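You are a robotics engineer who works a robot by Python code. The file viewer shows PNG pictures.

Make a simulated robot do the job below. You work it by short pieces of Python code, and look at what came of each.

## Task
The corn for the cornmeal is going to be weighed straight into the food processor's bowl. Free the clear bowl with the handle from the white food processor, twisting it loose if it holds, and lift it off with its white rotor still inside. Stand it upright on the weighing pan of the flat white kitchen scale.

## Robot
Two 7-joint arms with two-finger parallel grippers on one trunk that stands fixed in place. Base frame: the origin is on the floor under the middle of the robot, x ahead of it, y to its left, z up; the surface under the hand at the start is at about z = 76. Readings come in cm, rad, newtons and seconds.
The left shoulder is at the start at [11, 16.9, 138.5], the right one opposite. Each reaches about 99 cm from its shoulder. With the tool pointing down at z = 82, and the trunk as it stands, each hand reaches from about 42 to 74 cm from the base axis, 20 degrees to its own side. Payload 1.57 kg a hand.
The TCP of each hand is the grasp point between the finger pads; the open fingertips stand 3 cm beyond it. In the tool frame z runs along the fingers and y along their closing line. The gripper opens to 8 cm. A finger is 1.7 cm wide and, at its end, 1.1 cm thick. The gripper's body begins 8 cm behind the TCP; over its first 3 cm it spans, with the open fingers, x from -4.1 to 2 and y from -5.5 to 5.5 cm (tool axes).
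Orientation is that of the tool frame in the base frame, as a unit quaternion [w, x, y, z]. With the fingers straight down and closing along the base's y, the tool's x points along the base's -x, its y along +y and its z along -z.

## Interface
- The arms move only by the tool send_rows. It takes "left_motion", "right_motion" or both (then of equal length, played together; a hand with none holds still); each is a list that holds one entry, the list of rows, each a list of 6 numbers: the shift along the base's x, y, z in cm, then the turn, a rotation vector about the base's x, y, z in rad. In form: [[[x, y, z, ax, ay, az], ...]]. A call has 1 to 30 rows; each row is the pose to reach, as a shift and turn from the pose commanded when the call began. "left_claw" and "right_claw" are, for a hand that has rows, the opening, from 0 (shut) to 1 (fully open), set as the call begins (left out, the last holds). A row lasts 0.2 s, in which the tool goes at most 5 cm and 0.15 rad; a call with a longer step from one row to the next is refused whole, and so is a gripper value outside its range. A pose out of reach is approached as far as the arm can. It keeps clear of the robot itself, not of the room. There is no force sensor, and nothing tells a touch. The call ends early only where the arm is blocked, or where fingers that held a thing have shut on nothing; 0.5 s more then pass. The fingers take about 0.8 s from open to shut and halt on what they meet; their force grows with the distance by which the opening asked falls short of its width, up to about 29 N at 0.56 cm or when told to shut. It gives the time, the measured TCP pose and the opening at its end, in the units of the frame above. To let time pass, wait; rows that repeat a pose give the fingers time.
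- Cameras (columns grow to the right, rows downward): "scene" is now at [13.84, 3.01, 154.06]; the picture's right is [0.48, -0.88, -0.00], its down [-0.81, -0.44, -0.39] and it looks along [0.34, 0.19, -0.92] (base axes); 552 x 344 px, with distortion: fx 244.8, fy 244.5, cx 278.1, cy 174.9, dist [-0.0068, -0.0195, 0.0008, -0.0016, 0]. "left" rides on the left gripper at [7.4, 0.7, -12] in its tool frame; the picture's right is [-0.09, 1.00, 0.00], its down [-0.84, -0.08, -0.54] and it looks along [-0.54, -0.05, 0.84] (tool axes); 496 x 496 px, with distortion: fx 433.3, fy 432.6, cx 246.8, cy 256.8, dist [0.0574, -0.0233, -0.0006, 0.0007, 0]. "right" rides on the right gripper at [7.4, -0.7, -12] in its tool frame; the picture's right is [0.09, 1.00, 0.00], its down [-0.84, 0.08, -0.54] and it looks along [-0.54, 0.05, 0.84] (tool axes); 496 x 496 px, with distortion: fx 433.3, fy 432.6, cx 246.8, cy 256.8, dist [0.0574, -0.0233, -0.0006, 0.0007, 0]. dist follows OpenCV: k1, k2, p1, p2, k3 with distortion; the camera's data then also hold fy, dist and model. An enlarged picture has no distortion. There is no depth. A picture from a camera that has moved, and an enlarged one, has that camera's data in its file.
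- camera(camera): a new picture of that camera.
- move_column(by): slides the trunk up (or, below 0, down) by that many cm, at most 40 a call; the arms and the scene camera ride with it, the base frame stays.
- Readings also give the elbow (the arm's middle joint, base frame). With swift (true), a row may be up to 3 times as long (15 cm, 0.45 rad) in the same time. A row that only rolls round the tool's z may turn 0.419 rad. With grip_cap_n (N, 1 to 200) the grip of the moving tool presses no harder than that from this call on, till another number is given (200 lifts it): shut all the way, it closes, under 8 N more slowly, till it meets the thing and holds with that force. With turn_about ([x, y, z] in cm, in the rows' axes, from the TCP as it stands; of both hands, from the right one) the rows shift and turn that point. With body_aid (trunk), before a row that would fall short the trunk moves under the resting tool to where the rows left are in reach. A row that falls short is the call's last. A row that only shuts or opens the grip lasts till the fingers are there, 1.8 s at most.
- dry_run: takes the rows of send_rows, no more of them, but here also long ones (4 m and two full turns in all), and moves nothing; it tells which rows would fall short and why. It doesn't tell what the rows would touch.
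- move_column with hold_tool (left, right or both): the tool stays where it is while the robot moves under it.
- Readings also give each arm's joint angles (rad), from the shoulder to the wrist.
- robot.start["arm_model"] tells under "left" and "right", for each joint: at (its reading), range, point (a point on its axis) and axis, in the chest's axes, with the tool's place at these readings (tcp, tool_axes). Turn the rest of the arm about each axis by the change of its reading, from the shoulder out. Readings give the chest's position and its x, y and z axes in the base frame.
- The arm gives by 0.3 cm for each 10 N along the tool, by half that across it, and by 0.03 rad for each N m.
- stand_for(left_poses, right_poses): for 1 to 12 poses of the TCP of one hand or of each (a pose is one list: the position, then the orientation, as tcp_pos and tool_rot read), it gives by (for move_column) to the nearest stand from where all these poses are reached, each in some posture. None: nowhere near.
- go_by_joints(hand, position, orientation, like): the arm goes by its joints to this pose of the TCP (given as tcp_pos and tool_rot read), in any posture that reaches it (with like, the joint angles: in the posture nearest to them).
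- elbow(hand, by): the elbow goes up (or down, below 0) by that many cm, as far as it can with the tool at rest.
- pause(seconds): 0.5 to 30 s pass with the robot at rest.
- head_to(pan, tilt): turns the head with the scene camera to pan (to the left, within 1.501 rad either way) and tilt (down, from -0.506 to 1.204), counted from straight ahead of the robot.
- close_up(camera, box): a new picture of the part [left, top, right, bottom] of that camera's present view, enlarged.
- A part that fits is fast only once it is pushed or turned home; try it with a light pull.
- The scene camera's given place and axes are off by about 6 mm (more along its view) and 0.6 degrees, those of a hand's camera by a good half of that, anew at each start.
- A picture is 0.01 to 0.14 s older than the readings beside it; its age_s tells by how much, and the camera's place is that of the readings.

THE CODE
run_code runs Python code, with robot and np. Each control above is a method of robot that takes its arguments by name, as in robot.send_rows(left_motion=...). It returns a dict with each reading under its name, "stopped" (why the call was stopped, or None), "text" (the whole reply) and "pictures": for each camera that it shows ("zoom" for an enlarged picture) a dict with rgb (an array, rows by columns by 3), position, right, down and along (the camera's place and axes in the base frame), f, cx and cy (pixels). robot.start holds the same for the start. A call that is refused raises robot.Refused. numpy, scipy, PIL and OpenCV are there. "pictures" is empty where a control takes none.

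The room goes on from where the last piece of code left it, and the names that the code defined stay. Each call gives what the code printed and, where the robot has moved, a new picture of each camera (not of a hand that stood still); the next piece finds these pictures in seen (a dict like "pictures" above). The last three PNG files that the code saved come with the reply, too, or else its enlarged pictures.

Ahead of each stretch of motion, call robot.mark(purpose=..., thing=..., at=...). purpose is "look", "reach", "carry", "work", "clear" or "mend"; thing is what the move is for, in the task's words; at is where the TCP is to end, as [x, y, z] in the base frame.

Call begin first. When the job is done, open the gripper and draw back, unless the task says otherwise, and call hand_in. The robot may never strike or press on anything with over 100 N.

Request:
begin()

```text
The code runs in /workdir/runs/start0.
clock: 0.0
left_tcp_pos: [65.5, 17.0, 104.27]
left_tool_rot: [-0.001, -0.001, 1.0, -0.001]
left_opening: 8.01
left_joint angles: [0.908, 0.559, -0.595, 0.091, 0.108, -0.656, 0.323]
left_elbow: [46.25, 23.33, 127.58]
right_tcp_pos: [64.32, 2.44, 104.3]
right_tool_rot: [-0.002, 0.0, 1.0, 0.0]
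right_opening: 8.01
right_joint angles: [0.415, 0.632, -0.504, 0.003, 0.278, -0.585, 0.621]
right_elbow: [48.15, -8.8, 131.01]
trunk travel left (down, up): [-69.9, 19.1]
chest position: [0.38, -0.02, 129.79]
chest axes: [[1.0, 0.0, -0.0034], [0.0, 1.0, -0.0005], [0.0034, 0.0005, 1.0]]
head pan, tilt: [0.504, 1.166]
at 0 s; pictures: scene, right, left
```

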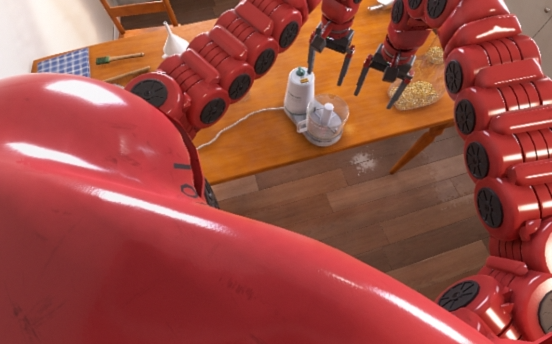

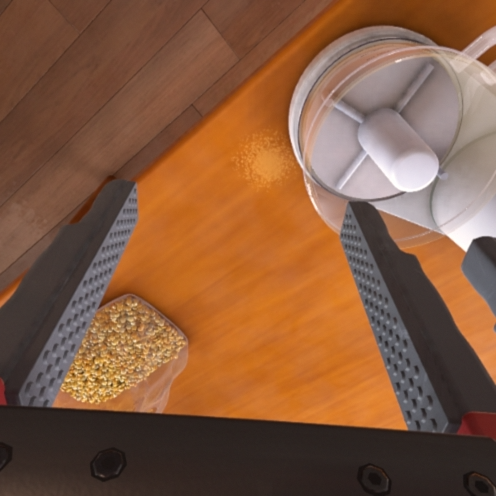

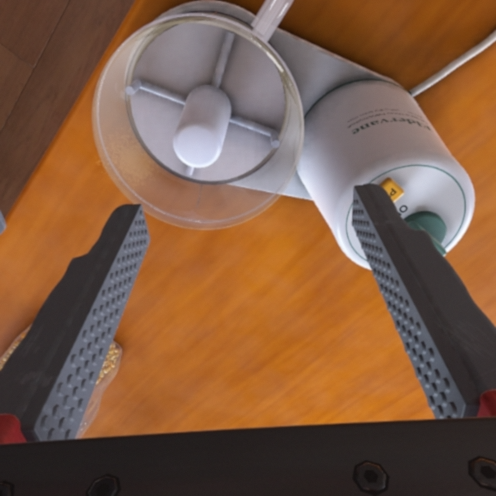

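```python
from PIL import Image
s=robot.start
for k,v in s.items():
    if k!='pictures': print(k, v)
for k,p in s['pictures'].items():
    print(k,{a:b for a,b in p.items() if a!='rgb'})
z=robot.close_up(camera='scene',box=[260,50,380,160])
print({a:b for a,b in z['pictures']['zoom'].items() if a!='rgb'}, z['pictures']['zoom']['rgb'].shape)
z=robot.close_up(camera='scene',box=[0,0,276,172])
z=robot.close_up(camera='scene',box=[276,0,552,172])
```

```text
stopped None
text clock: 0.0
left_tcp_pos: [65.5, 17.0, 104.27]
left_tool_rot: [-0.001, -0.001, 1.0, -0.001]
left_opening: 8.01
left_joint angles: [0.908, 0.559, -0.595, 0.091, 0.108, -0.656, 0.323]
left_elbow: [46.25, 23.33, 127.58]
right_tcp_pos: [64.32, 2.44, 104.3]
right_tool_rot: [-0.002, 0.0, 1.0, 0.0]
right_opening: 8.01
right_joint angles: [0.415, 0.632, -0.504, 0.003, 0.278, -0.585, 0.621]
right_elbow: [48.15, -8.8, 131.01]
trunk travel left (down, up): [-69.9, 19.1]
chest position: [0.38, -0.02, 129.79]
chest axes: [[1.0, 0.0, -0.0034], [0.0, 1.0, -0.0005], [0.0034, 0.0005, 1.0]]
head pan, tilt: [0.504, 1.166]
clock 0.0
left_tcp_pos [65.5, 17.0, 104.27]
left_tool_rot [-0.001, -0.001, 1.0, -0.001]
left_opening 8.01
left_joint angles [0.908, 0.559, -0.595, 0.091, 0.108, -0.656, 0.323]
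left_elbow [46.25, 23.33, 127.58]
right_tcp_pos [64.32, 2.44, 104.3]
right_tool_rot [-0.002, 0.0, 1.0, 0.0]
right_opening 8.01
right_joint angles [0.415, 0.632, -0.504, 0.003, 0.278, -0.585, 0.621]
right_elbow [48.15, -8.8, 131.01]
trunk travel left (down, up) [-69.9, 19.1]
chest position [0.38, -0.02, 129.79]
chest axes [[1.0, 0.0, -0.0034], [0.0, 1.0, -0.0005], [0.0034, 0.0005, 1.0]]
head pan, tilt [0.504, 1.166]
arm_model {'left': {'at': [0.90809, 0.55938, -0.59463, 0.09041, 0.10786, -0.65607, 0.32289], 'range': [[-2.46091, 2.46091], [-0.41888, 0.64577], [-0.62832, 0.62832], [-0.29671, 0.64577], [-2.86234, 2.86234], [-0.68068, 0.68068], [-3.00197, 3.00197]], 'point': [[10.53, 16.86, 8.6], [15.65, 23.36, -7.27], [24.63, 29.63, -6.11], [46.19, 23.03, -2.06], [51.22, 21.35, 0.2], [64.63, 16.9, -3.65], [64.66, 16.9, -9.65]], 'axis': [[-0.0034, -0.0005, 1.0], [2.3649, -1.8459, 0.0071], [-0.1386, -0.1699, 1.9879], [-1.0953, -3.8259, -0.4033], [-0.8728, 0.2912, -0.3917], [-0.9472, -2.8466, -0.0055], [-0.0055, -0.0001, 1.0]], 'slides': [False, False, False, False, False, False, False], 'tcp': [64.75, 16.9, -25.15], 'tool_axes': [[-1.0, -0.0017, -0.0055], [-0.0017, 1.0, 0.0001], [0.0055, 0.0001, -1.0]]}, 'right': {'at': [0.41626, 0.63181, -0.5044, 0.00401, 0.27698, -0.58521, 0.62081], 'range': [[-2.46091, 2.46091], [-0.41888, 0.64577], [-0.62832, 0.62832], [-0.29671, 0.64577], [-2.86234, 2.86234], [-0.68068, 0.68068], [-3.00197, 3.00197]], 'point': [[10.53, -17.01, 8.58], [18.71, -20.6, -6.28], [29.18, -22.19, -2.8], [47.64, -9.05, 1.33], [52.24, -5.76, 2.41], [63.53, 2.3, -3.56], [63.57, 2.3, -9.56]], 'axis': [[0.0034, 0.0005, -1.0], [-1.2128, -2.7439, -0.0056], [0.5903, -0.257, -1.8935], [2.0689, -3.2467, 1.0857], [0.7984, 0.5718, 0.1886], [1.7455, -2.4399, 0.0087], [0.0056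, 0.0004, -1.0]], 'slides': [False, False, False, False, False, False, False], 'tcp': [63.65, 2.31, -25.06], 'tool_axes': [[-1.0, -0.0001, -0.0056], [-0.0002, 1.0, 0.0004], [0.0056, 0.0004, -1.0]]}}
scene {'position': array([ 13.84,   3.01, 154.06]), 'right': array([ 0.4828, -0.8757, -0.0012]), 'down': array([-0.8065, -0.4441, -0.3904]), 'along': array([ 0.3413,  0.1894, -0.9207]), 'f': 244.8, 'cx': 278.1, 'cy': 174.9, 'fy': 244.5, 'dist': array([-0.0068, -0.0195,  0.0008, -0.0016,  0.    ]), 'model': 'radial', 'age_s': 0.019}
right {'position': array([ 56.89,   1.64, 116.57]), 'right': array([-9.270e-02,  9.957e-01,  9.000e-04]), 'down': array([0.8369, 0.0775, 0.5419]), 'along': array([ 0.5395,  0.0509, -0.8405]), 'f': 433.3, 'cx': 246.8, 'cy': 256.8, 'fy': 432.6, 'dist': array([ 0.0574, -0.0233, -0.0006,  0.0007,  0.    ]), 'model': 'radial', 'age_s': 0.022}
left {'position': array([ 58.19,  17.73, 116.22]), 'right': array([ 0.0898,  0.996 , -0.    ]), 'down': array([ 0.8382, -0.0756,  0.54  ]), 'along': array([ 0.5378, -0.0486, -0.8417]), 'f': 433.3, 'cx': 246.8, 'cy': 256.8, 'fy': 432.6, 'dist': array([ 0.0574, -0.0233, -0.0006,  0.0007,  0.    ]), 'model': 'radial', 'age_s': 0.047}
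{'position': array([ 13.84,   3.01, 154.06]), 'right': array([ 0.4828, -0.8757, -0.0012]), 'down': array([-0.8065, -0.4441, -0.3904]), 'along': array([ 0.3413,  0.1894, -0.9207]), 'f': 761.6, 'cx': 143.8, 'cy': 393.0, 'age_s': 0.019} (347, 552, 3)
at 0 s; pictures: 002_zoom.png, 003_zoom.png, 004_zoom.png
```

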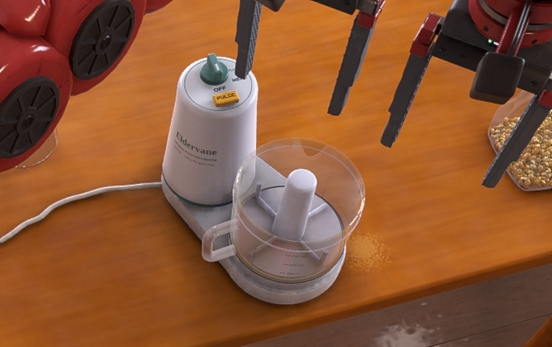

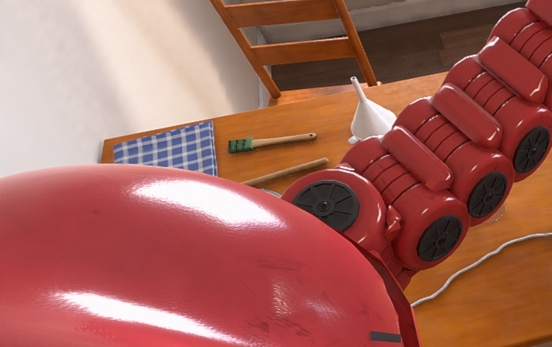

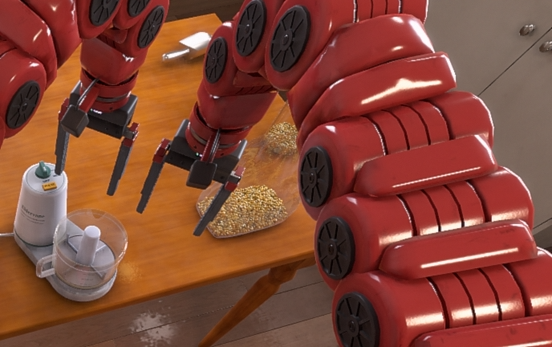

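```python
import cv2
from scipy.spatial.transform import Rotation as R
def ray(p,u,v):
    f=p['f'];fy=p.get('fy',f)
    if 'dist' in p and p['dist'] is not None:
        K=np.array([[f,0,p['cx']],[0,fy,p['cy']],[0,0,1]])
        x,y=cv2.undistortPoints(np.array([[[u,v]]],float),K,np.array(p['dist'],float))[0,0]
    else: x,y=(u-p['cx'])/f,(v-p['cy'])/fy
    d=x*np.array(p['right'])+y*np.array(p['down'])+np.array(p['along'])
    return np.array(p['position'],float),d/np.linalg.norm(d)
def onz(p,u,v,z):
    o,d=ray(p,u,v); return o+d*(z-o[2])/d[2]
def proj(p,X):
    X=np.atleast_2d(np.array(X,float))-p['position']
    c=np.stack([X@p['right'],X@p['down'],X@p['along']],1)
    f=p['f'];fy=p.get('fy',f)
    K=np.array([[f,0,p['cx']],[0,fy,p['cy']],[0,0,1]])
    d=np.array(p['dist'],float) if p.get('dist') is not None else np.zeros(5)
    return cv2.projectPoints(c,np.zeros(3),np.zeros(3),K,d)[0][:,0]
def tri(*obs):
    A=np.zeros((3,3));b=np.zeros(3);rs=[]
    for p,u,v in obs:
        o,d=ray(p,u,v);M=np.eye(3)-np.outer(d,d);A+=M;b+=M@o;rs.append((o,M))
    X=np.linalg.solve(A,b)
    return X,[round(float(np.linalg.norm(M@(X-o))),2) for o,M in rs]
def zoom(cam,box):
    return robot.close_up(camera=cam,box=box)['pictures']['zoom']
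S0=s['pictures']['scene'];L0=s['pictures']['left'];R0=s['pictures']['right']
for uv in [(207,182),(452,122),(32,72),(34,60),(218,19),(385,10),(197,150),(250,105),(135,97)]:
    print(uv,onz(S0,*uv,76).round(1))
zs1=zoom('scene',[275,85,365,155])
zl1=zoom('left',[80,0,330,250])
zr1=zoom('right',[270,10,496,250])
```

```text
(207, 182) [28.7 39.1 76. ]
(452, 122) [ 94.7 -29.1  76. ]
(32, 72) [ 33.8 138.4  76. ]
(34, 60) [ 39.2 144.   76. ]
(218, 19) [100.2  83.6  76. ]
(385, 10) [146.3  15.5  76. ]
(197, 150) [37.2 49.5 76. ]
(250, 105) [63.7 43.3 76. ]
(135, 97) [44.9 86.1 76. ]
at 0 s; pictures: 005_zoom.png, 006_zoom.png, 007_zoom.png
```

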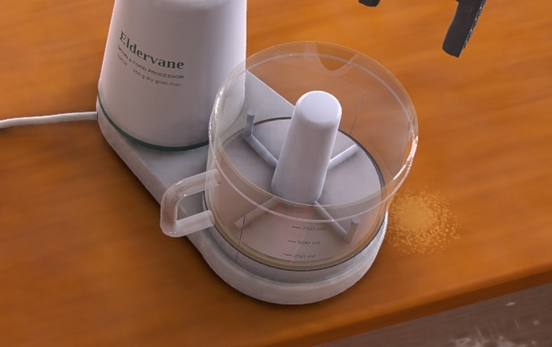

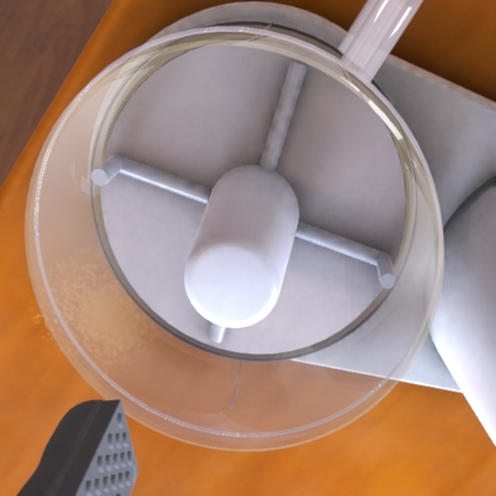

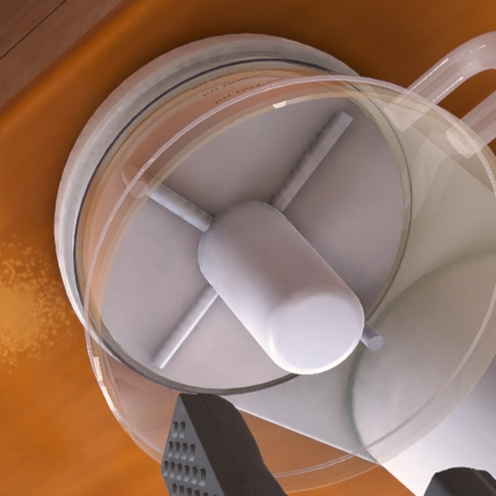

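```python
robot.mark(purpose='look',thing='kitchen scale',at=s['left_tcp_pos'])
r=robot.head_to(pan=1.25,tilt=0.85)
print(r['text'])
p=robot.camera(camera='scene')['pictures']['scene'];S1=p
print({a:b for a,b in p.items() if a!='rgb'})
```

```text
clock: 1.5
left_tcp_pos: [65.55, 17.0, 104.25]
left_tool_rot: [-0.001, -0.001, 1.0, -0.001]
left_opening: 8.01
left_joint angles: [0.904, 0.56, -0.592, 0.089, 0.108, -0.656, 0.321]
left_elbow: [46.54, 23.17, 127.49]
right_tcp_pos: [64.29, 2.42, 104.27]
right_tool_rot: [-0.002, 0.0, 1.0, -0.001]
right_opening: 8.01
right_joint angles: [0.417, 0.632, -0.504, 0.003, 0.278, -0.585, 0.621]
right_elbow: [48.15, -8.8, 131.01]
trunk travel left (down, up): [-69.9, 19.1]
chest position: [0.38, -0.02, 129.79]
chest axes: [[1.0, 0.0, -0.0034], [0.0, 1.0, -0.0006], [0.0034, 0.0006, 1.0]]
head pan, tilt: [1.251, 0.85]
{'position': array([ 11.12,   7.88, 156.35]), 'right': array([ 0.9492, -0.3146, -0.0031]), 'down': array([-0.2386, -0.7133, -0.659 ]), 'along': array([ 0.2052,  0.6263, -0.7521]), 'f': 244.8, 'cx': 278.1, 'cy': 174.9, 'fy': 244.5, 'dist': array([-0.0068, -0.0195,  0.0008, -0.0016,  0.    ]), 'model': 'radial', 'age_s': 0.017}
at 2 s; pictures: scene
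```

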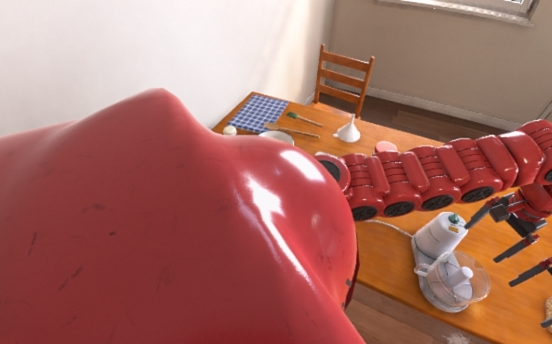

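```python
za=zoom('scene',[205,85,345,175])
zb=zoom('scene',[320,120,460,250])
zs2=zoom('scene',[400,235,505,320])
for uv in [(230,130),(275,137),(385,148),(350,222),(360,285),(400,190),(450,170),(350,190)]:
    print(uv,onz(S1,*uv,76).round(1))
```

```text
(230, 130) [ 19.1 112.3  76. ]
(275, 137) [39.6 99.5 76. ]
(385, 148) [87.6 74.8 76. ]
(350, 222) [51.2 44.  76. ]
(360, 285) [43. 23. 76.]
(400, 190) [78.4 50.8 76. ]
(450, 170) [107.1  53.2  76. ]
(350, 190) [58.7 57.4 76. ]
at 2 s; pictures: 011_zoom.png, 012_zoom.png, 013_zoom.png
```

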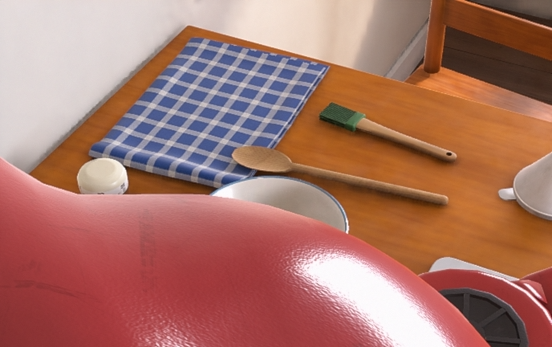

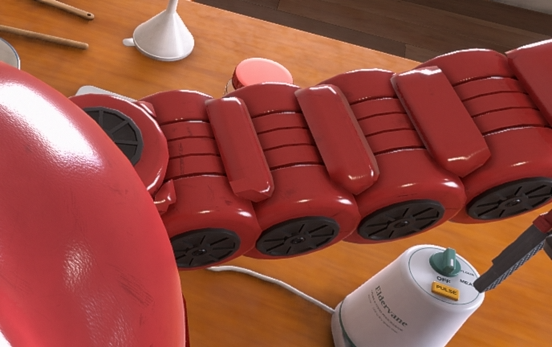

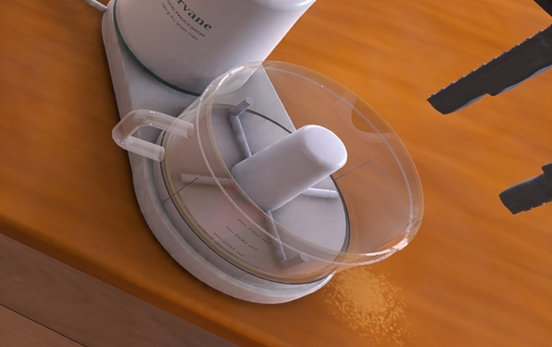

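```python
print('scale corner',onz(za,441,259,78).round(1),onz(za,520,279,78).round(1),onz(za,428,272,78).round(1))
print('rotor top',tri((zl1,233,284),(zr1,316,331),(zs1,317,104),(zs2,325,146)))
print('paddle tip1',tri((zl1,388,281),(zr1,376,343),(zs1,250,114),(zs2,249,102)))
print('paddle tip2',tri((zl1,99,177),(zs1,356,220)))
zh=zoom('scene',[412,255,452,290])
zc=zoom('scene',[305,140,345,165])
zl2=zoom('left',[200,0,330,130])
```

```text
scale corner [54.6 80.5 78. ] [62.  74.4 78. ] [52.1 79.  78. ]
rotor top (array([66.6930929, 13.6741792, 89.9070912]), [0.27, 0.31, 0.11, 0.24])
paddle tip1 (array([69.09744536, 18.76712437, 83.53649944]), [0.22, 0.11, 0.22, 0.26])
paddle tip2 (array([64.50486376,  8.46622885, 83.06653689]), [0.22, 0.22])
at 2 s; pictures: 014_zoom.png, 015_zoom.png, 016_zoom.png
```

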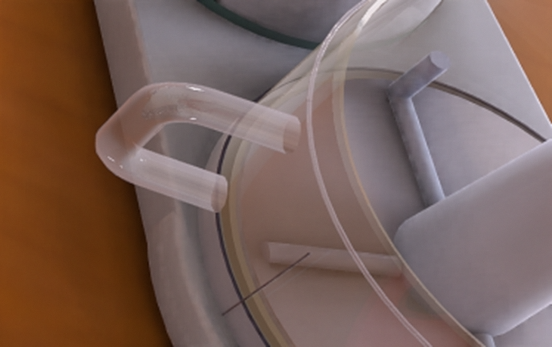

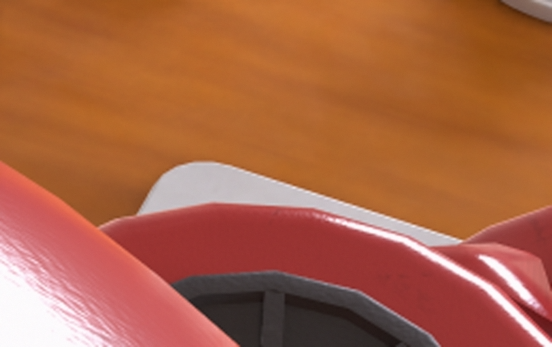

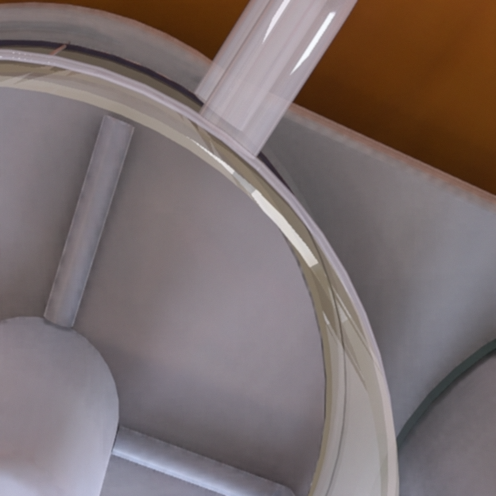

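```python
from scipy.optimize import least_squares
def fitc(obs,x0):
    def res(x):
        return [np.linalg.norm(onz(p,u,v,x[2])[:2]-x[:2])-x[3] for p,pts in obs for u,v in pts]
    o=least_squares(res,x0);return o.x.round(2),np.round(o.fun,2)
rim=[(zl1,[(26,230),(62,113),(350,62),(420,158),(443,250),(416,350),(350,417),(250,449),(60,345)]),
     (zr1,[(86,310),(120,200),(200,115),(330,75),(440,105),(105,410),(330,488)]),
     (zs1,[(209,125),(240,65),(305,41),(380,65),(418,130),(380,203),(320,218),(240,190)]),
     (zs2,[(197,125),(260,61),(350,95),(424,205),(370,263),(300,245),(225,180)])]
c,e=fitc(rim,[66.7,13.7,90,7.5]);print(c,e)
def circ(c,z,r,n=90):
    t=np.linspace(0,2*np.pi,n);return np.stack([c[0]+r*np.cos(t),c[1]+r*np.sin(t),z+0*t],1)
def over(p,sets,name,sc=2):
    im=cv2.resize(p['rgb'].copy(),None,fx=sc,fy=sc,interpolation=cv2.INTER_CUBIC)
    cols=[(0,255,0),(0,0,255),(255,0,255),(0,255,255),(255,255,0)]
    for i,X in enumerate(sets):
        for u,v in proj(p,X): cv2.circle(im,(int((u+.5)*sc),int((v+.5)*sc)),1,cols[i%5],-1)
    Image.fromarray(im).save(name)
print('upper root',tri((zh,291,134),(zs1,213,180),(zl2,232,135),(zr1,460,140)))
print('lower root',tri((zh,221,193),(zs1,212,219),(zr1,394,113)))
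print('upper corner',tri((zh,150,104),(zs1,172,195)))
print('lower corner',tri((zh,113,155),(zs1,168,229)))
over(zs1,[circ(c,c[2],c[3])],'a.png')
z1=zoom('right',[285,20,385,120]);Image.fromarray(z1['rgb']).save('b.png')
z2=zoom('scene',[412,275,472,315]);Image.fromarray(z2['rgb']).save('c.png')
```

```text
[66.73 13.62 87.83  7.06] [-0.4  -0.32  0.21 -0.04 -0.01 -0.11 -0.24 -0.22 -0.39  0.02  0.25  0.39
  0.21 -0.01 -0.01  0.05 -0.19 -0.27  0.13  0.18  0.11  0.35  0.32  0.21
  0.1   0.22  0.25  0.28 -0.17 -0.47 -0.45]
upper root (array([61.3837611 , 18.08312806, 85.67229968]), [0.4, 0.29, 0.17, 0.2])
lower root (array([61.26778286, 17.67816502, 81.291706  ]), [0.42, 0.26, 0.17])
upper corner (array([63.04961509, 21.47305967, 78.87894592]), [0.03, 0.03])
lower corner (array([59.92557806, 20.2472812 , 79.80335385]), [0.18, 0.18])
at 2 s; pictures: a.png, b.png, c.png
```

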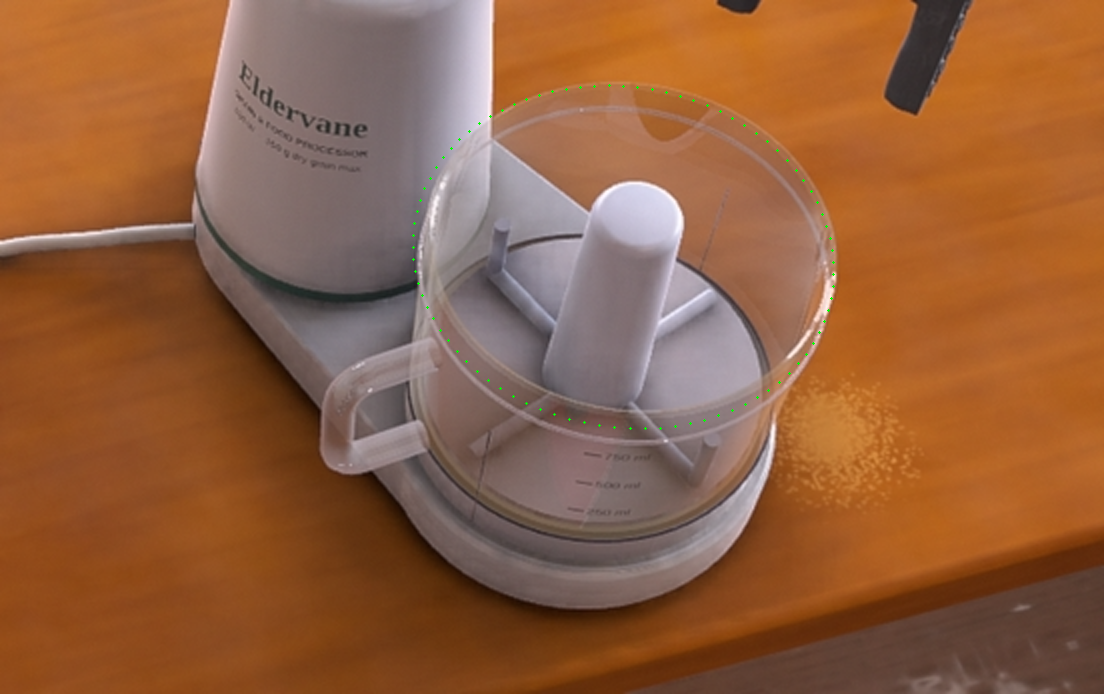

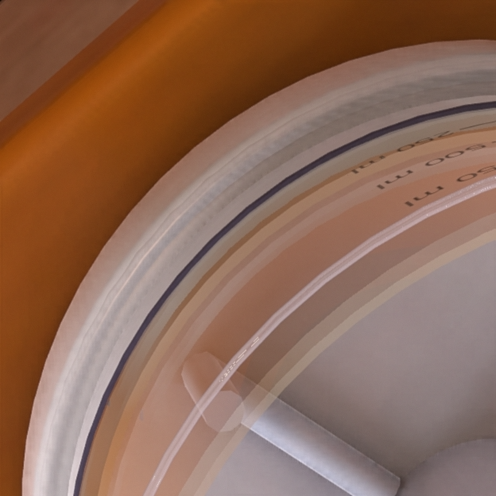

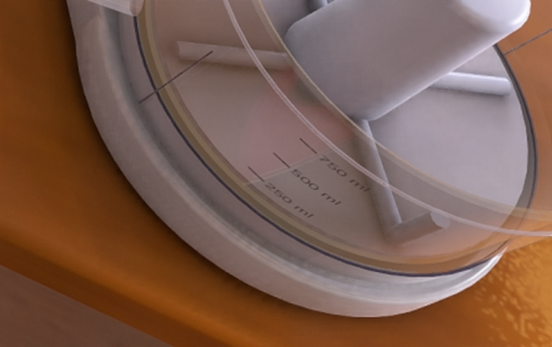

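```python
def big(p,name,sc=2,cl=True):
    im=p['rgb'].copy()
    if cl:
        lab=cv2.cvtColor(im,cv2.COLOR_RGB2LAB);lab[...,0]=cv2.createCLAHE(3,(4,4)).apply(lab[...,0]);im=cv2.cvtColor(lab,cv2.COLOR_LAB2RGB)
    Image.fromarray(cv2.resize(im,None,fx=sc,fy=sc,interpolation=cv2.INTER_CUBIC)).save(name)
big(zl1,'a.png');big(zr1,'b.png');big(zs2,'c.png')
```

```text
at 2 s; pictures: a.png, b.png, c.png
```

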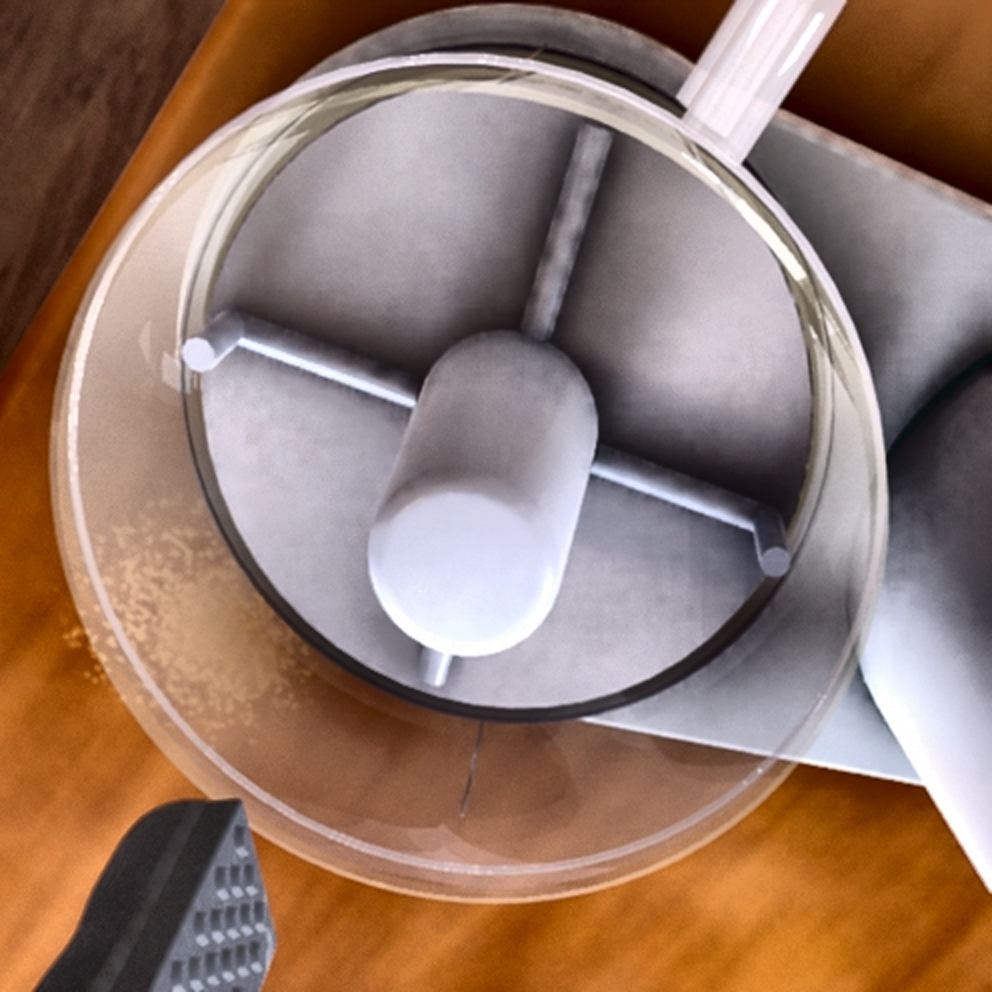

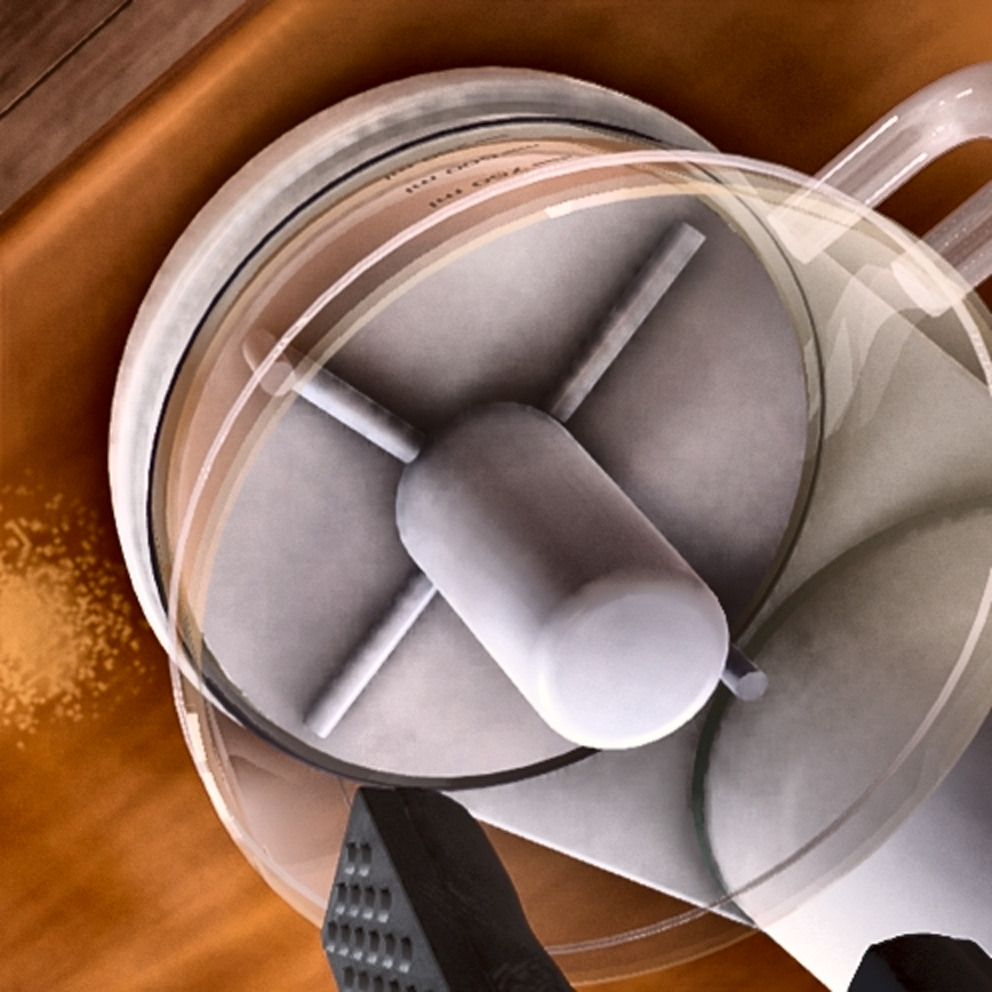

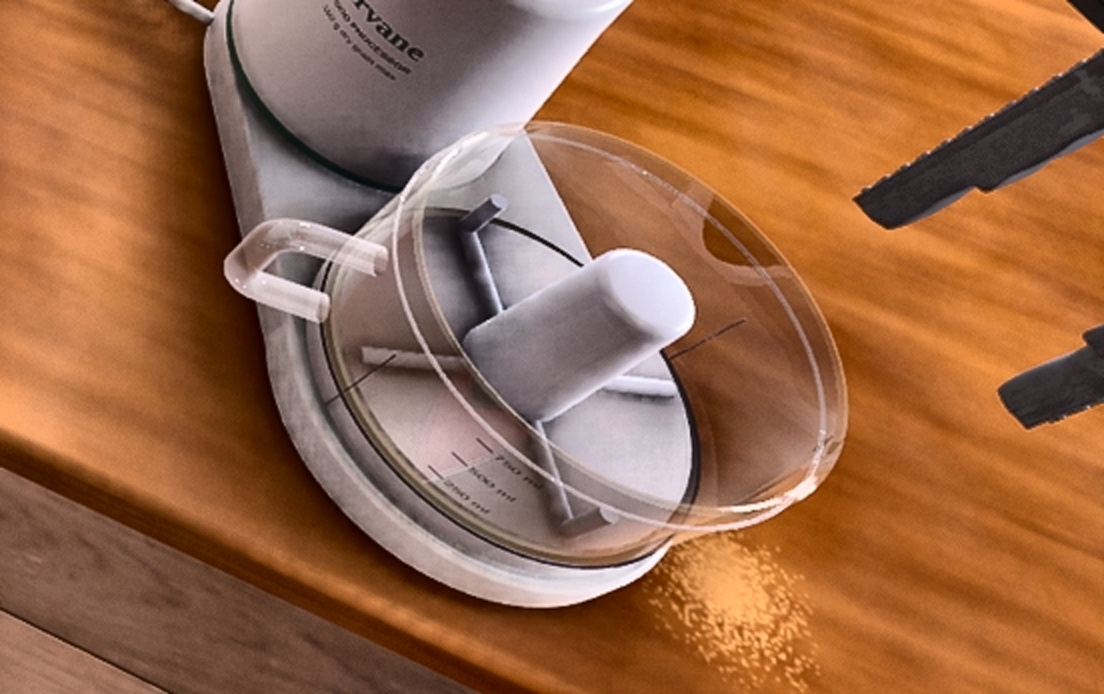

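```python
h=lambda L:[((u+.5)/2-.5,(v+.5)/2-.5) for u,v in L]
ridge=[(zl1,h([(72,400),(100,290),(200,150),(350,70),(470,58),(600,85),(750,180),(850,330),(882,500),(830,690),(700,805),(490,868),(330,835),(200,745),(110,610)])),
(zr1,h([(175,600),(205,470),(300,325),(420,225),(560,170),(690,156),(830,195),(950,295),(960,660),(870,800),(740,895),(600,945),(200,760)])),
(zs2,h([(395,260),(440,370),(550,475),(700,528),(825,420),(780,280),(650,175),(520,135)]))]
top=[(zl1,h([(50,460),(90,650),(200,795),(350,880),(500,902),(700,842),(830,715),(888,520)])),
(zr1,h([(200,580),(350,310),(470,232),(600,190),(700,183),(620,982),(750,935),(900,820),(985,700),(260,870)])),
(zs2,h([(540,122),(680,165),(790,265),(848,400),(412,250),(600,480)]))]
dark=[(zl1,h([(182,400),(230,560),(350,675),(500,722),(650,695),(790,570),(832,420),(500,44)])),
(zr1,h([(150,480),(200,320),(330,180),(540,117),(820,400),(770,600),(450,788),(300,760)])),
(zs2,h([(322,320),(380,450),(480,535),(590,567),(700,450),(550,240)]))]
for n,o in [('ridge',ridge),('top',top),('dark',dark)]:
    print(n,*fitc(o,[66.7,13.7,86,7]));print(n,'hands',fitc(o[:2],[66.7,13.7,86,7])[0])
print('rotor top',tri((zl1,233,284),(zr1,316,331)))
print('knob',tri((zb,446,254),(L0,425,238)))
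print('pulse',tri((zb,445,290),(L0,392,188),(S0,304.5,80.5)))
zt=zoom('left',[290,60,496,280]);big(zt,'a.png',cl=False)
zr2=zoom('right',[416,15,496,95]);big(zr2,'b.png')
big(zh,'c.png')
```

```text
ridge [66.67 13.68 87.11  6.86] [-0.22 -0.18 -0.1  -0.01  0.02  0.07  0.12  0.13  0.13  0.12 -0.22 -0.23
 -0.23 -0.29 -0.34  0.17  0.26  0.27  0.29  0.21  0.17  0.04 -0.06 -0.33
 -0.21 -0.25 -0.23  0.06 -0.14 -0.25 -0.28 -0.11  0.26  0.75  0.38  0.21]
ridge hands [66.79 13.77 86.29  6.99]
top [66.71 13.66 88.31  6.82] [-0.23 -0.2  -0.17 -0.17 -0.16 -0.09  0.06  0.16  0.05  0.29  0.22  0.13
  0.06 -0.15 -0.23 -0.32 -0.32 -0.05  0.26  0.55  0.43  0.28 -0.07 -0.3 ]
top hands [66.82 13.73 87.66  6.94]
dark [66.6  13.65 80.73  6.57] [-0.33 -0.2  -0.19 -0.11  0.01  0.16  0.15  0.05  0.23  0.33  0.36  0.2
 -0.29 -0.17 -0.22 -0.05 -0.09 -0.24 -0.18 -0.08  0.2   0.47]
dark hands [66.79 13.76 79.56  6.78]
rotor top (array([66.82731823, 13.81019977, 89.00791391]), [0.05, 0.05])
knob (array([71.81546898, 27.18710795, 94.73865457]), [0.49, 0.49])
pulse (array([68.04457728, 23.94609983, 95.20811767]), [0.14, 0.44, 0.53])
at 2 s; pictures: a.png, b.png, c.png
```

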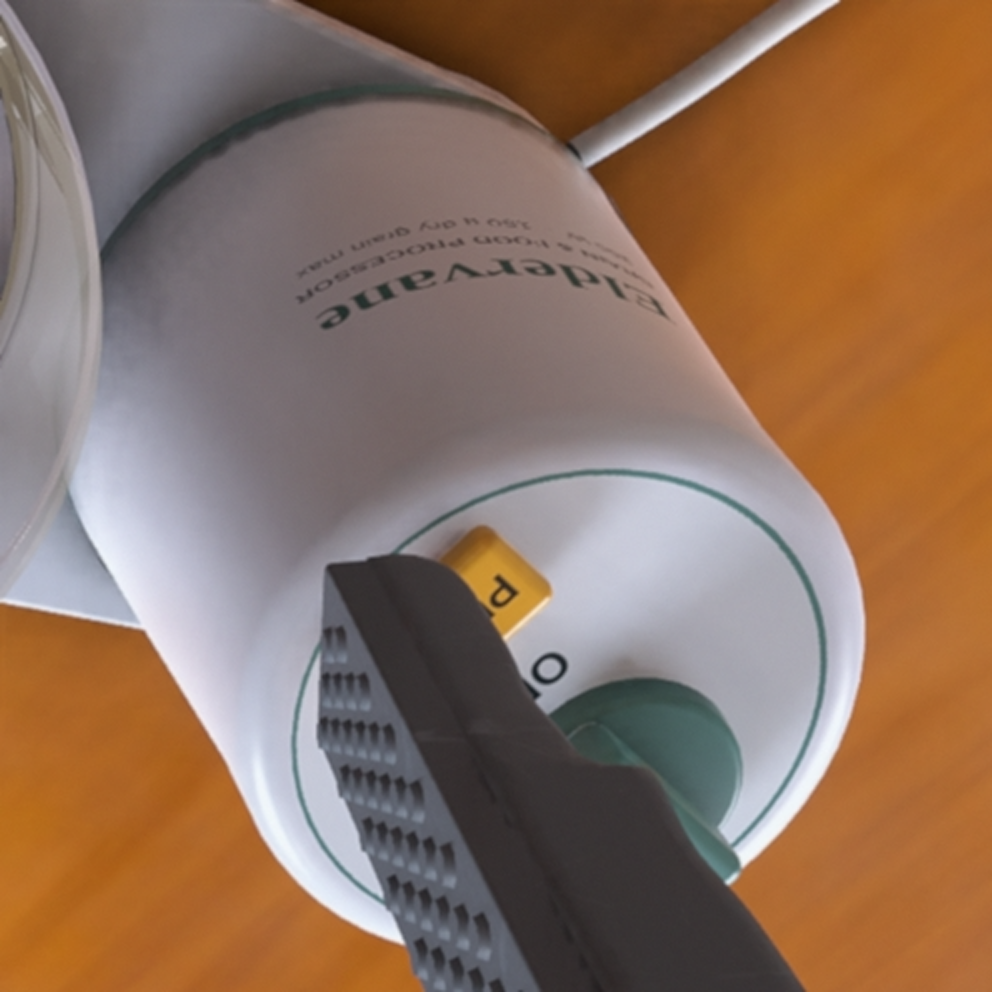

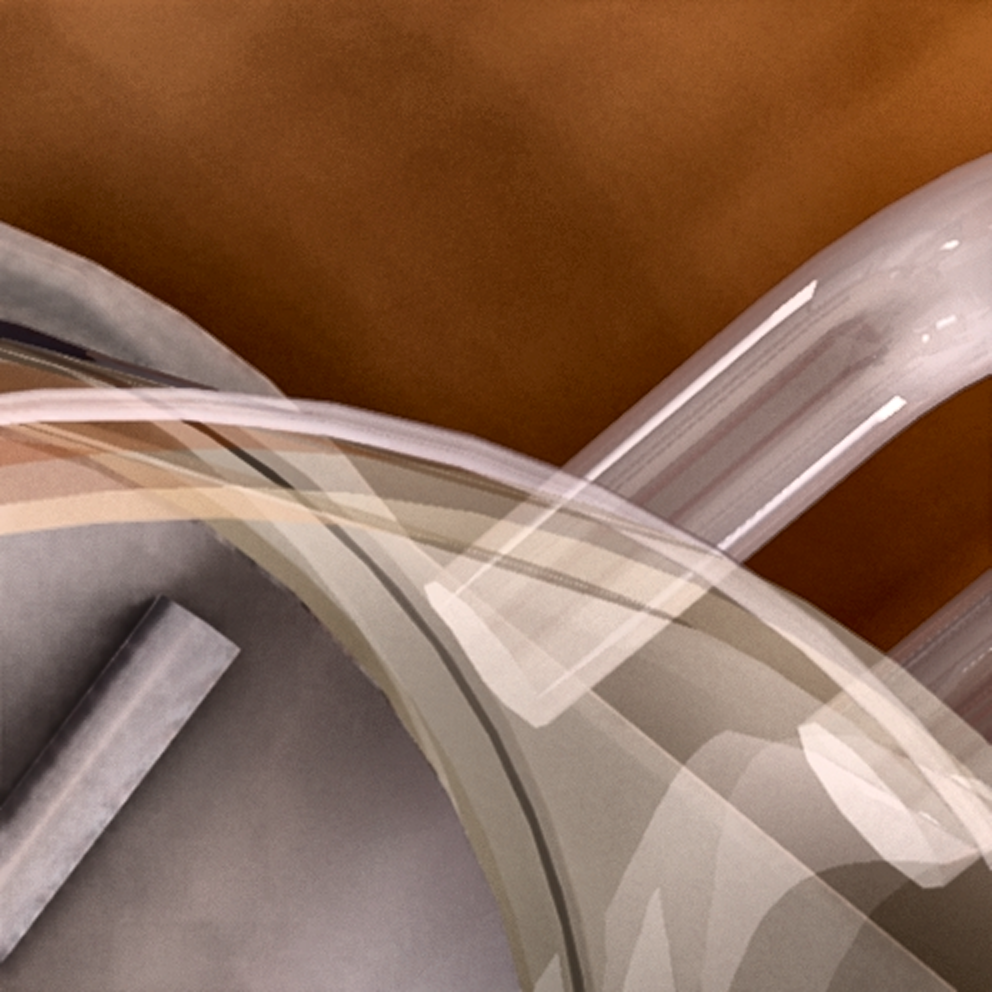

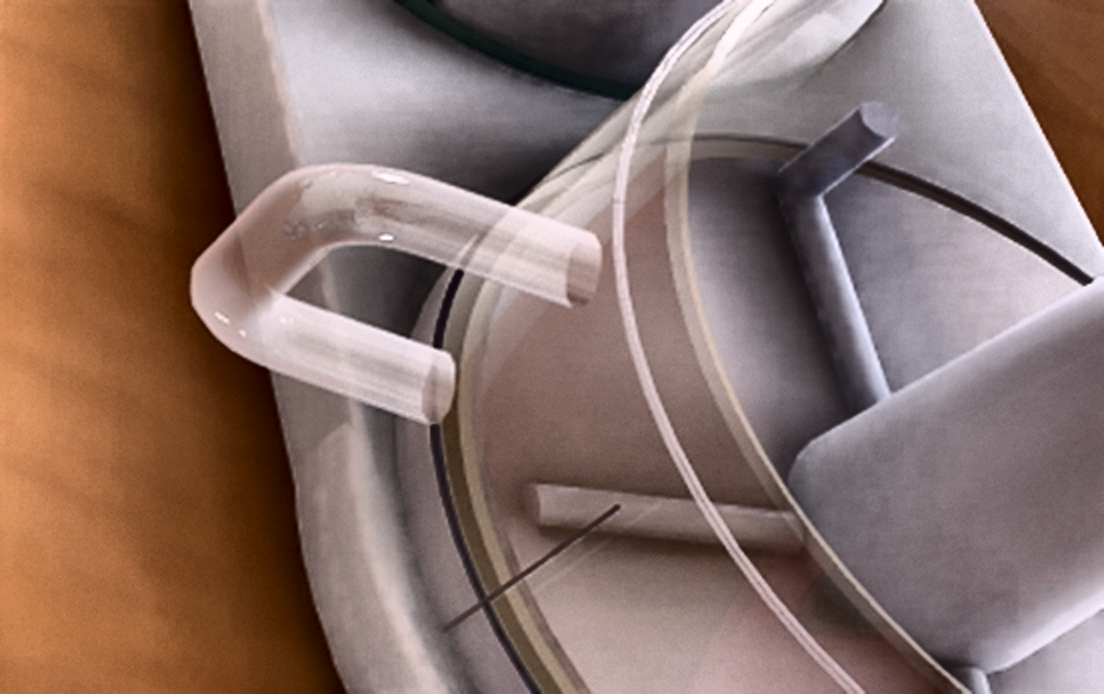

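```python
C=np.array([66.8,13.75])
ur=tri((zl2,232,135),(zr2,445,405));lr=tri((zr2,245,327),(zl2,226,118))
print(ur,lr)
for X in (ur[0],lr[0]): d=X[:2]-C;print(np.degrees(np.arctan2(d[1],d[0])),np.linalg.norm(d))
def onplane(p,u,v,ang,C=C):
    o,d=ray(p,u,v);e=np.array([np.cos(ang),np.sin(ang),0]);n=np.array([-e[1],e[0],0]);c3=np.array([*C,0])
    X=o+d*((c3-o)@n)/(d@n);return np.round([(X-c3)@e,X[2]],2)
a=np.radians(143)
for n,(u,v) in dict(ur=(291,134),uc=(150,104),lc=(115,150),lr=(219,193),out=(115,115),inn=(150,135)).items(): print('zh',n,onplane(zh,u,v,a))
for n,(u,v) in dict(ur=(213,180),uc=(172,195),lc=(168,229),lr=(212,219),out=(161,210),inn=(177,210)).items(): print('zs1',n,onplane(zs1,u,v,a))
for n,(u,v) in dict(ur=(445,405),lr=(245,327),lc=(470,140)).items(): print('zr2',n,onplane(zr2,u,v,a))
print('tower ring',fitc([(zt,h([(400,550),(500,490),(620,471),(750,520),(822,660),(790,780),(295,740),(330,850)])),(zb,[(409,265),(430,247),(470,260),(440,297)])],[70.8,26.3,94,3.5]))
def Q(q): return R.from_quat([q[1],q[2],q[3],q[0]])
def toq(r): x,y,z,w=r.as_quat();return [w,x,y,z]
DOWN=Q([0,0,1,0])
def ori(deg): return R.from_euler('z',deg-180,degrees=True)*DOWN   # tool x points to azimuth deg
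cur_p=np.array([65.53,17.0,104.26]);cur_r=Q(r['left_tool_rot'])
def rows_for(poses): return [[*(np.array(p)-cur_p),*(o*cur_r.inv()).as_rotvec()] for p,o in poses]
def hp(deg,z,rad=9.3,C=C): return (np.array([C[0]+rad*np.cos(np.radians(deg)),C[1]+rad*np.sin(np.radians(deg)),z]),ori(deg))
poses=[hp(143,93),hp(143,83.5),hp(158,83.5),hp(173,83.5),hp(173,94),hp(190,95,C=(56,22)),hp(215,95,C=(52,45)),hp(230,92,C=(54,68)),hp(230,82,C=(54,68))]
print(robot.dry_run(left_motion=[np.array(rows_for(poses)).tolist()])['text'])
```

```text
(array([61.45156703, 18.25624599, 85.21563648]), [0.01, 0.01]) (array([61.64526268, 18.27096844, 79.82280399]), [0.08, 0.08])
139.8846641880485 6.9937106104636655
138.74758026322112 6.856418347634845
zh ur [ 7.12 86.72]
zh uc [10.74 86.02]
zh lc [10.34 82.54]
zh lr [ 7.01 81.8 ]
zh out [11.21 84.73]
zh inn [ 9.97 84.14]
zs1 ur [ 7.   85.47]
zs1 uc [10.12 85.55]
zs1 lc [10.08 81.37]
zs1 lr [ 6.46 80.41]
zs1 out [10.85 84.21]
zs1 inn [ 9.55 83.42]
zr2 ur [ 6.85 85.94]
zr2 lr [ 6.73 80.87]
zr2 lc [ 9.56 81.3 ]
tower ring (array([70.81, 25.69, 94.17,  3.46]), array([ 0.07,  0.12,  0.06, -0.12, -0.29, -0.37, -0.06, -0.25,  0.38,
        0.13,  0.45, -0.11]))
left hand would fall short: row 1, 2, 3, 4, 5, 6, 7, 8, 9 (row 1: joint 3, 6 at its end (1 is at the shoulder); short by 9.8 cm and 0.471 rad; another posture of the arm reaches the last pose; with body_aid the robot looks for a place from which the rows are in reach)
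at 2 s; pictures: scene
```

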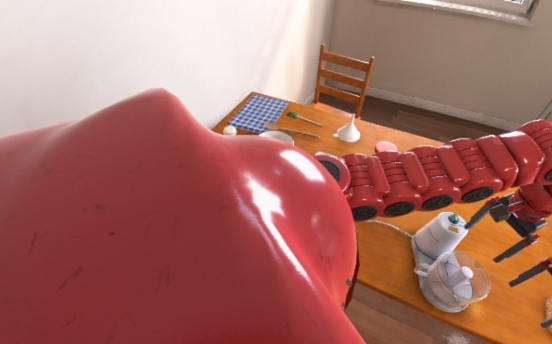

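```python
AM=s['arm_model']
CH=np.array(r['chest position']);CA=np.array(r['chest axes'])
def fk(q,side='left',dz=0):
    m=AM[side];Rm=np.eye(3);t=np.zeros(3);pts=[]
    for i in range(7):
        p=np.array(m['point'][i]);pts.append(Rm@p+t)
        Ri=R.from_rotvec(np.array(m['axis'][i])*(q[i]-m['at'][i])).as_matrix()
        t=Rm@(p-Ri@p)+t;Rm=Rm@Ri
    P=Rm@np.array(m['tcp'])+t;O=Rm@np.array(m['tool_axes']).T
    b=CH+[0,0,dz]
    return CA.T@P+b,R.from_matrix(CA.T@O),np.array(pts)@CA+b
rng=np.array(AM['left']['range']);mult=np.array([1,3,2,4,1,3,1])
def ik(p,o,q0,side='left',dz=0,w=0.05,qref=None):
    qref=np.array(q0 if qref is None else qref)
    def res(q):
        P,O,_=fk(q,side,dz);return np.r_[P-p,30*(O*o.inv()).as_rotvec(),w*(q-qref)*mult]
    x=least_squares(res,np.clip(q0,rng[:,0]+1e-3,rng[:,1]-1e-3),bounds=(rng[:,0],rng[:,1]))
    return x.x,np.linalg.norm(x.fun[:6])
q0=np.array(r['left_joint angles'])
print(fk(q0)[0],fk(q0)[2].round(1))
poses=[hp(141,93,9.8),hp(141,83.5,9.8),hp(158,83.5,9.8),hp(173,83.5,9.8),hp(173,94,9.8),hp(190,95,C=(58,24)),hp(215,95,C=(54,45)),hp(230,92,C=(54,68)),hp(230,82,C=(54,68))]
rs=np.random.RandomState(0)
np.set_printoptions(precision=2,suppress=True,linewidth=160)
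print('nearest',*ik(*poses[0],q0))
sol=[]
for i in range(40):
    q,e=ik(*poses[0],rs.uniform(rng[:,0],rng[:,1]),w=0.01)
    if e<0.1: sol.append(q)
for q in sorted(sol,key=lambda q:q[0]): print(q,fk(q)[2][3])
print(robot.stand_for(left_poses=[[*map(float,p),*map(float,toq(o))] for p,o in poses])['text'])
```

```text
[ 65.02165117  16.91356075 104.36995393] [[ 10.9  16.8 138.3]
 [ 16.   23.3 122.5]
 [ 25.   29.5 123.6]
 [ 46.6  23.  127.6]
 [ 51.7  21.3 129.8]
 [ 65.1  16.9 125.9]
 [ 65.   16.9 119.9]]
nearest [ 0.96  0.57 -0.63 -0.08  0.15 -0.43 -0.43] 0.0004564222910802442
[-0.78  0.34  0.56 -0.07 -2.59  0.36  1.91] [ 42.54   9.75 114.57]
[-0.76  0.43  0.63  0.07  0.27 -0.58 -1.12] [ 42.38  12.13 120.59]
[-0.7   0.28  0.53  0.02 -2.49  0.44  2.05] [ 41.73  12.39 110.15]
[-0.59  0.25  0.48  0.1  -2.5   0.48  2.18] [ 41.67  14.83 107.59]
[-0.43  0.57  0.41 -0.11 -0.11 -0.41 -1.04] [ 46.98  15.31 128.99]
[-0.13  0.26  0.2   0.23 -2.85  0.59  2.35] [ 43.97  18.27 102.41]
[ 0.23  0.59 -0.08 -0.22  0.04 -0.3  -0.78] [ 51.28  19.15 132.3 ]
[ 0.52  0.23 -0.31  0.25  2.67  0.59  2.27] [ 44.41  17.03 102.1 ]
[ 0.71  0.6  -0.46 -0.16  0.2  -0.36 -0.58] [ 48.47  21.04 130.75]
[ 0.73  0.19 -0.46  0.22  2.4   0.55  2.28] [ 43.09  16.93 103.89]
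[ 0.82  0.17 -0.52  0.2   2.29  0.54  2.3 ] [ 42.48  17.2  104.8 ]
[ 0.96  0.57 -0.63 -0.08  0.15 -0.43 -0.43] [ 45.65  23.33 128.11]
by: None
at 2 s; pictures: scene
```

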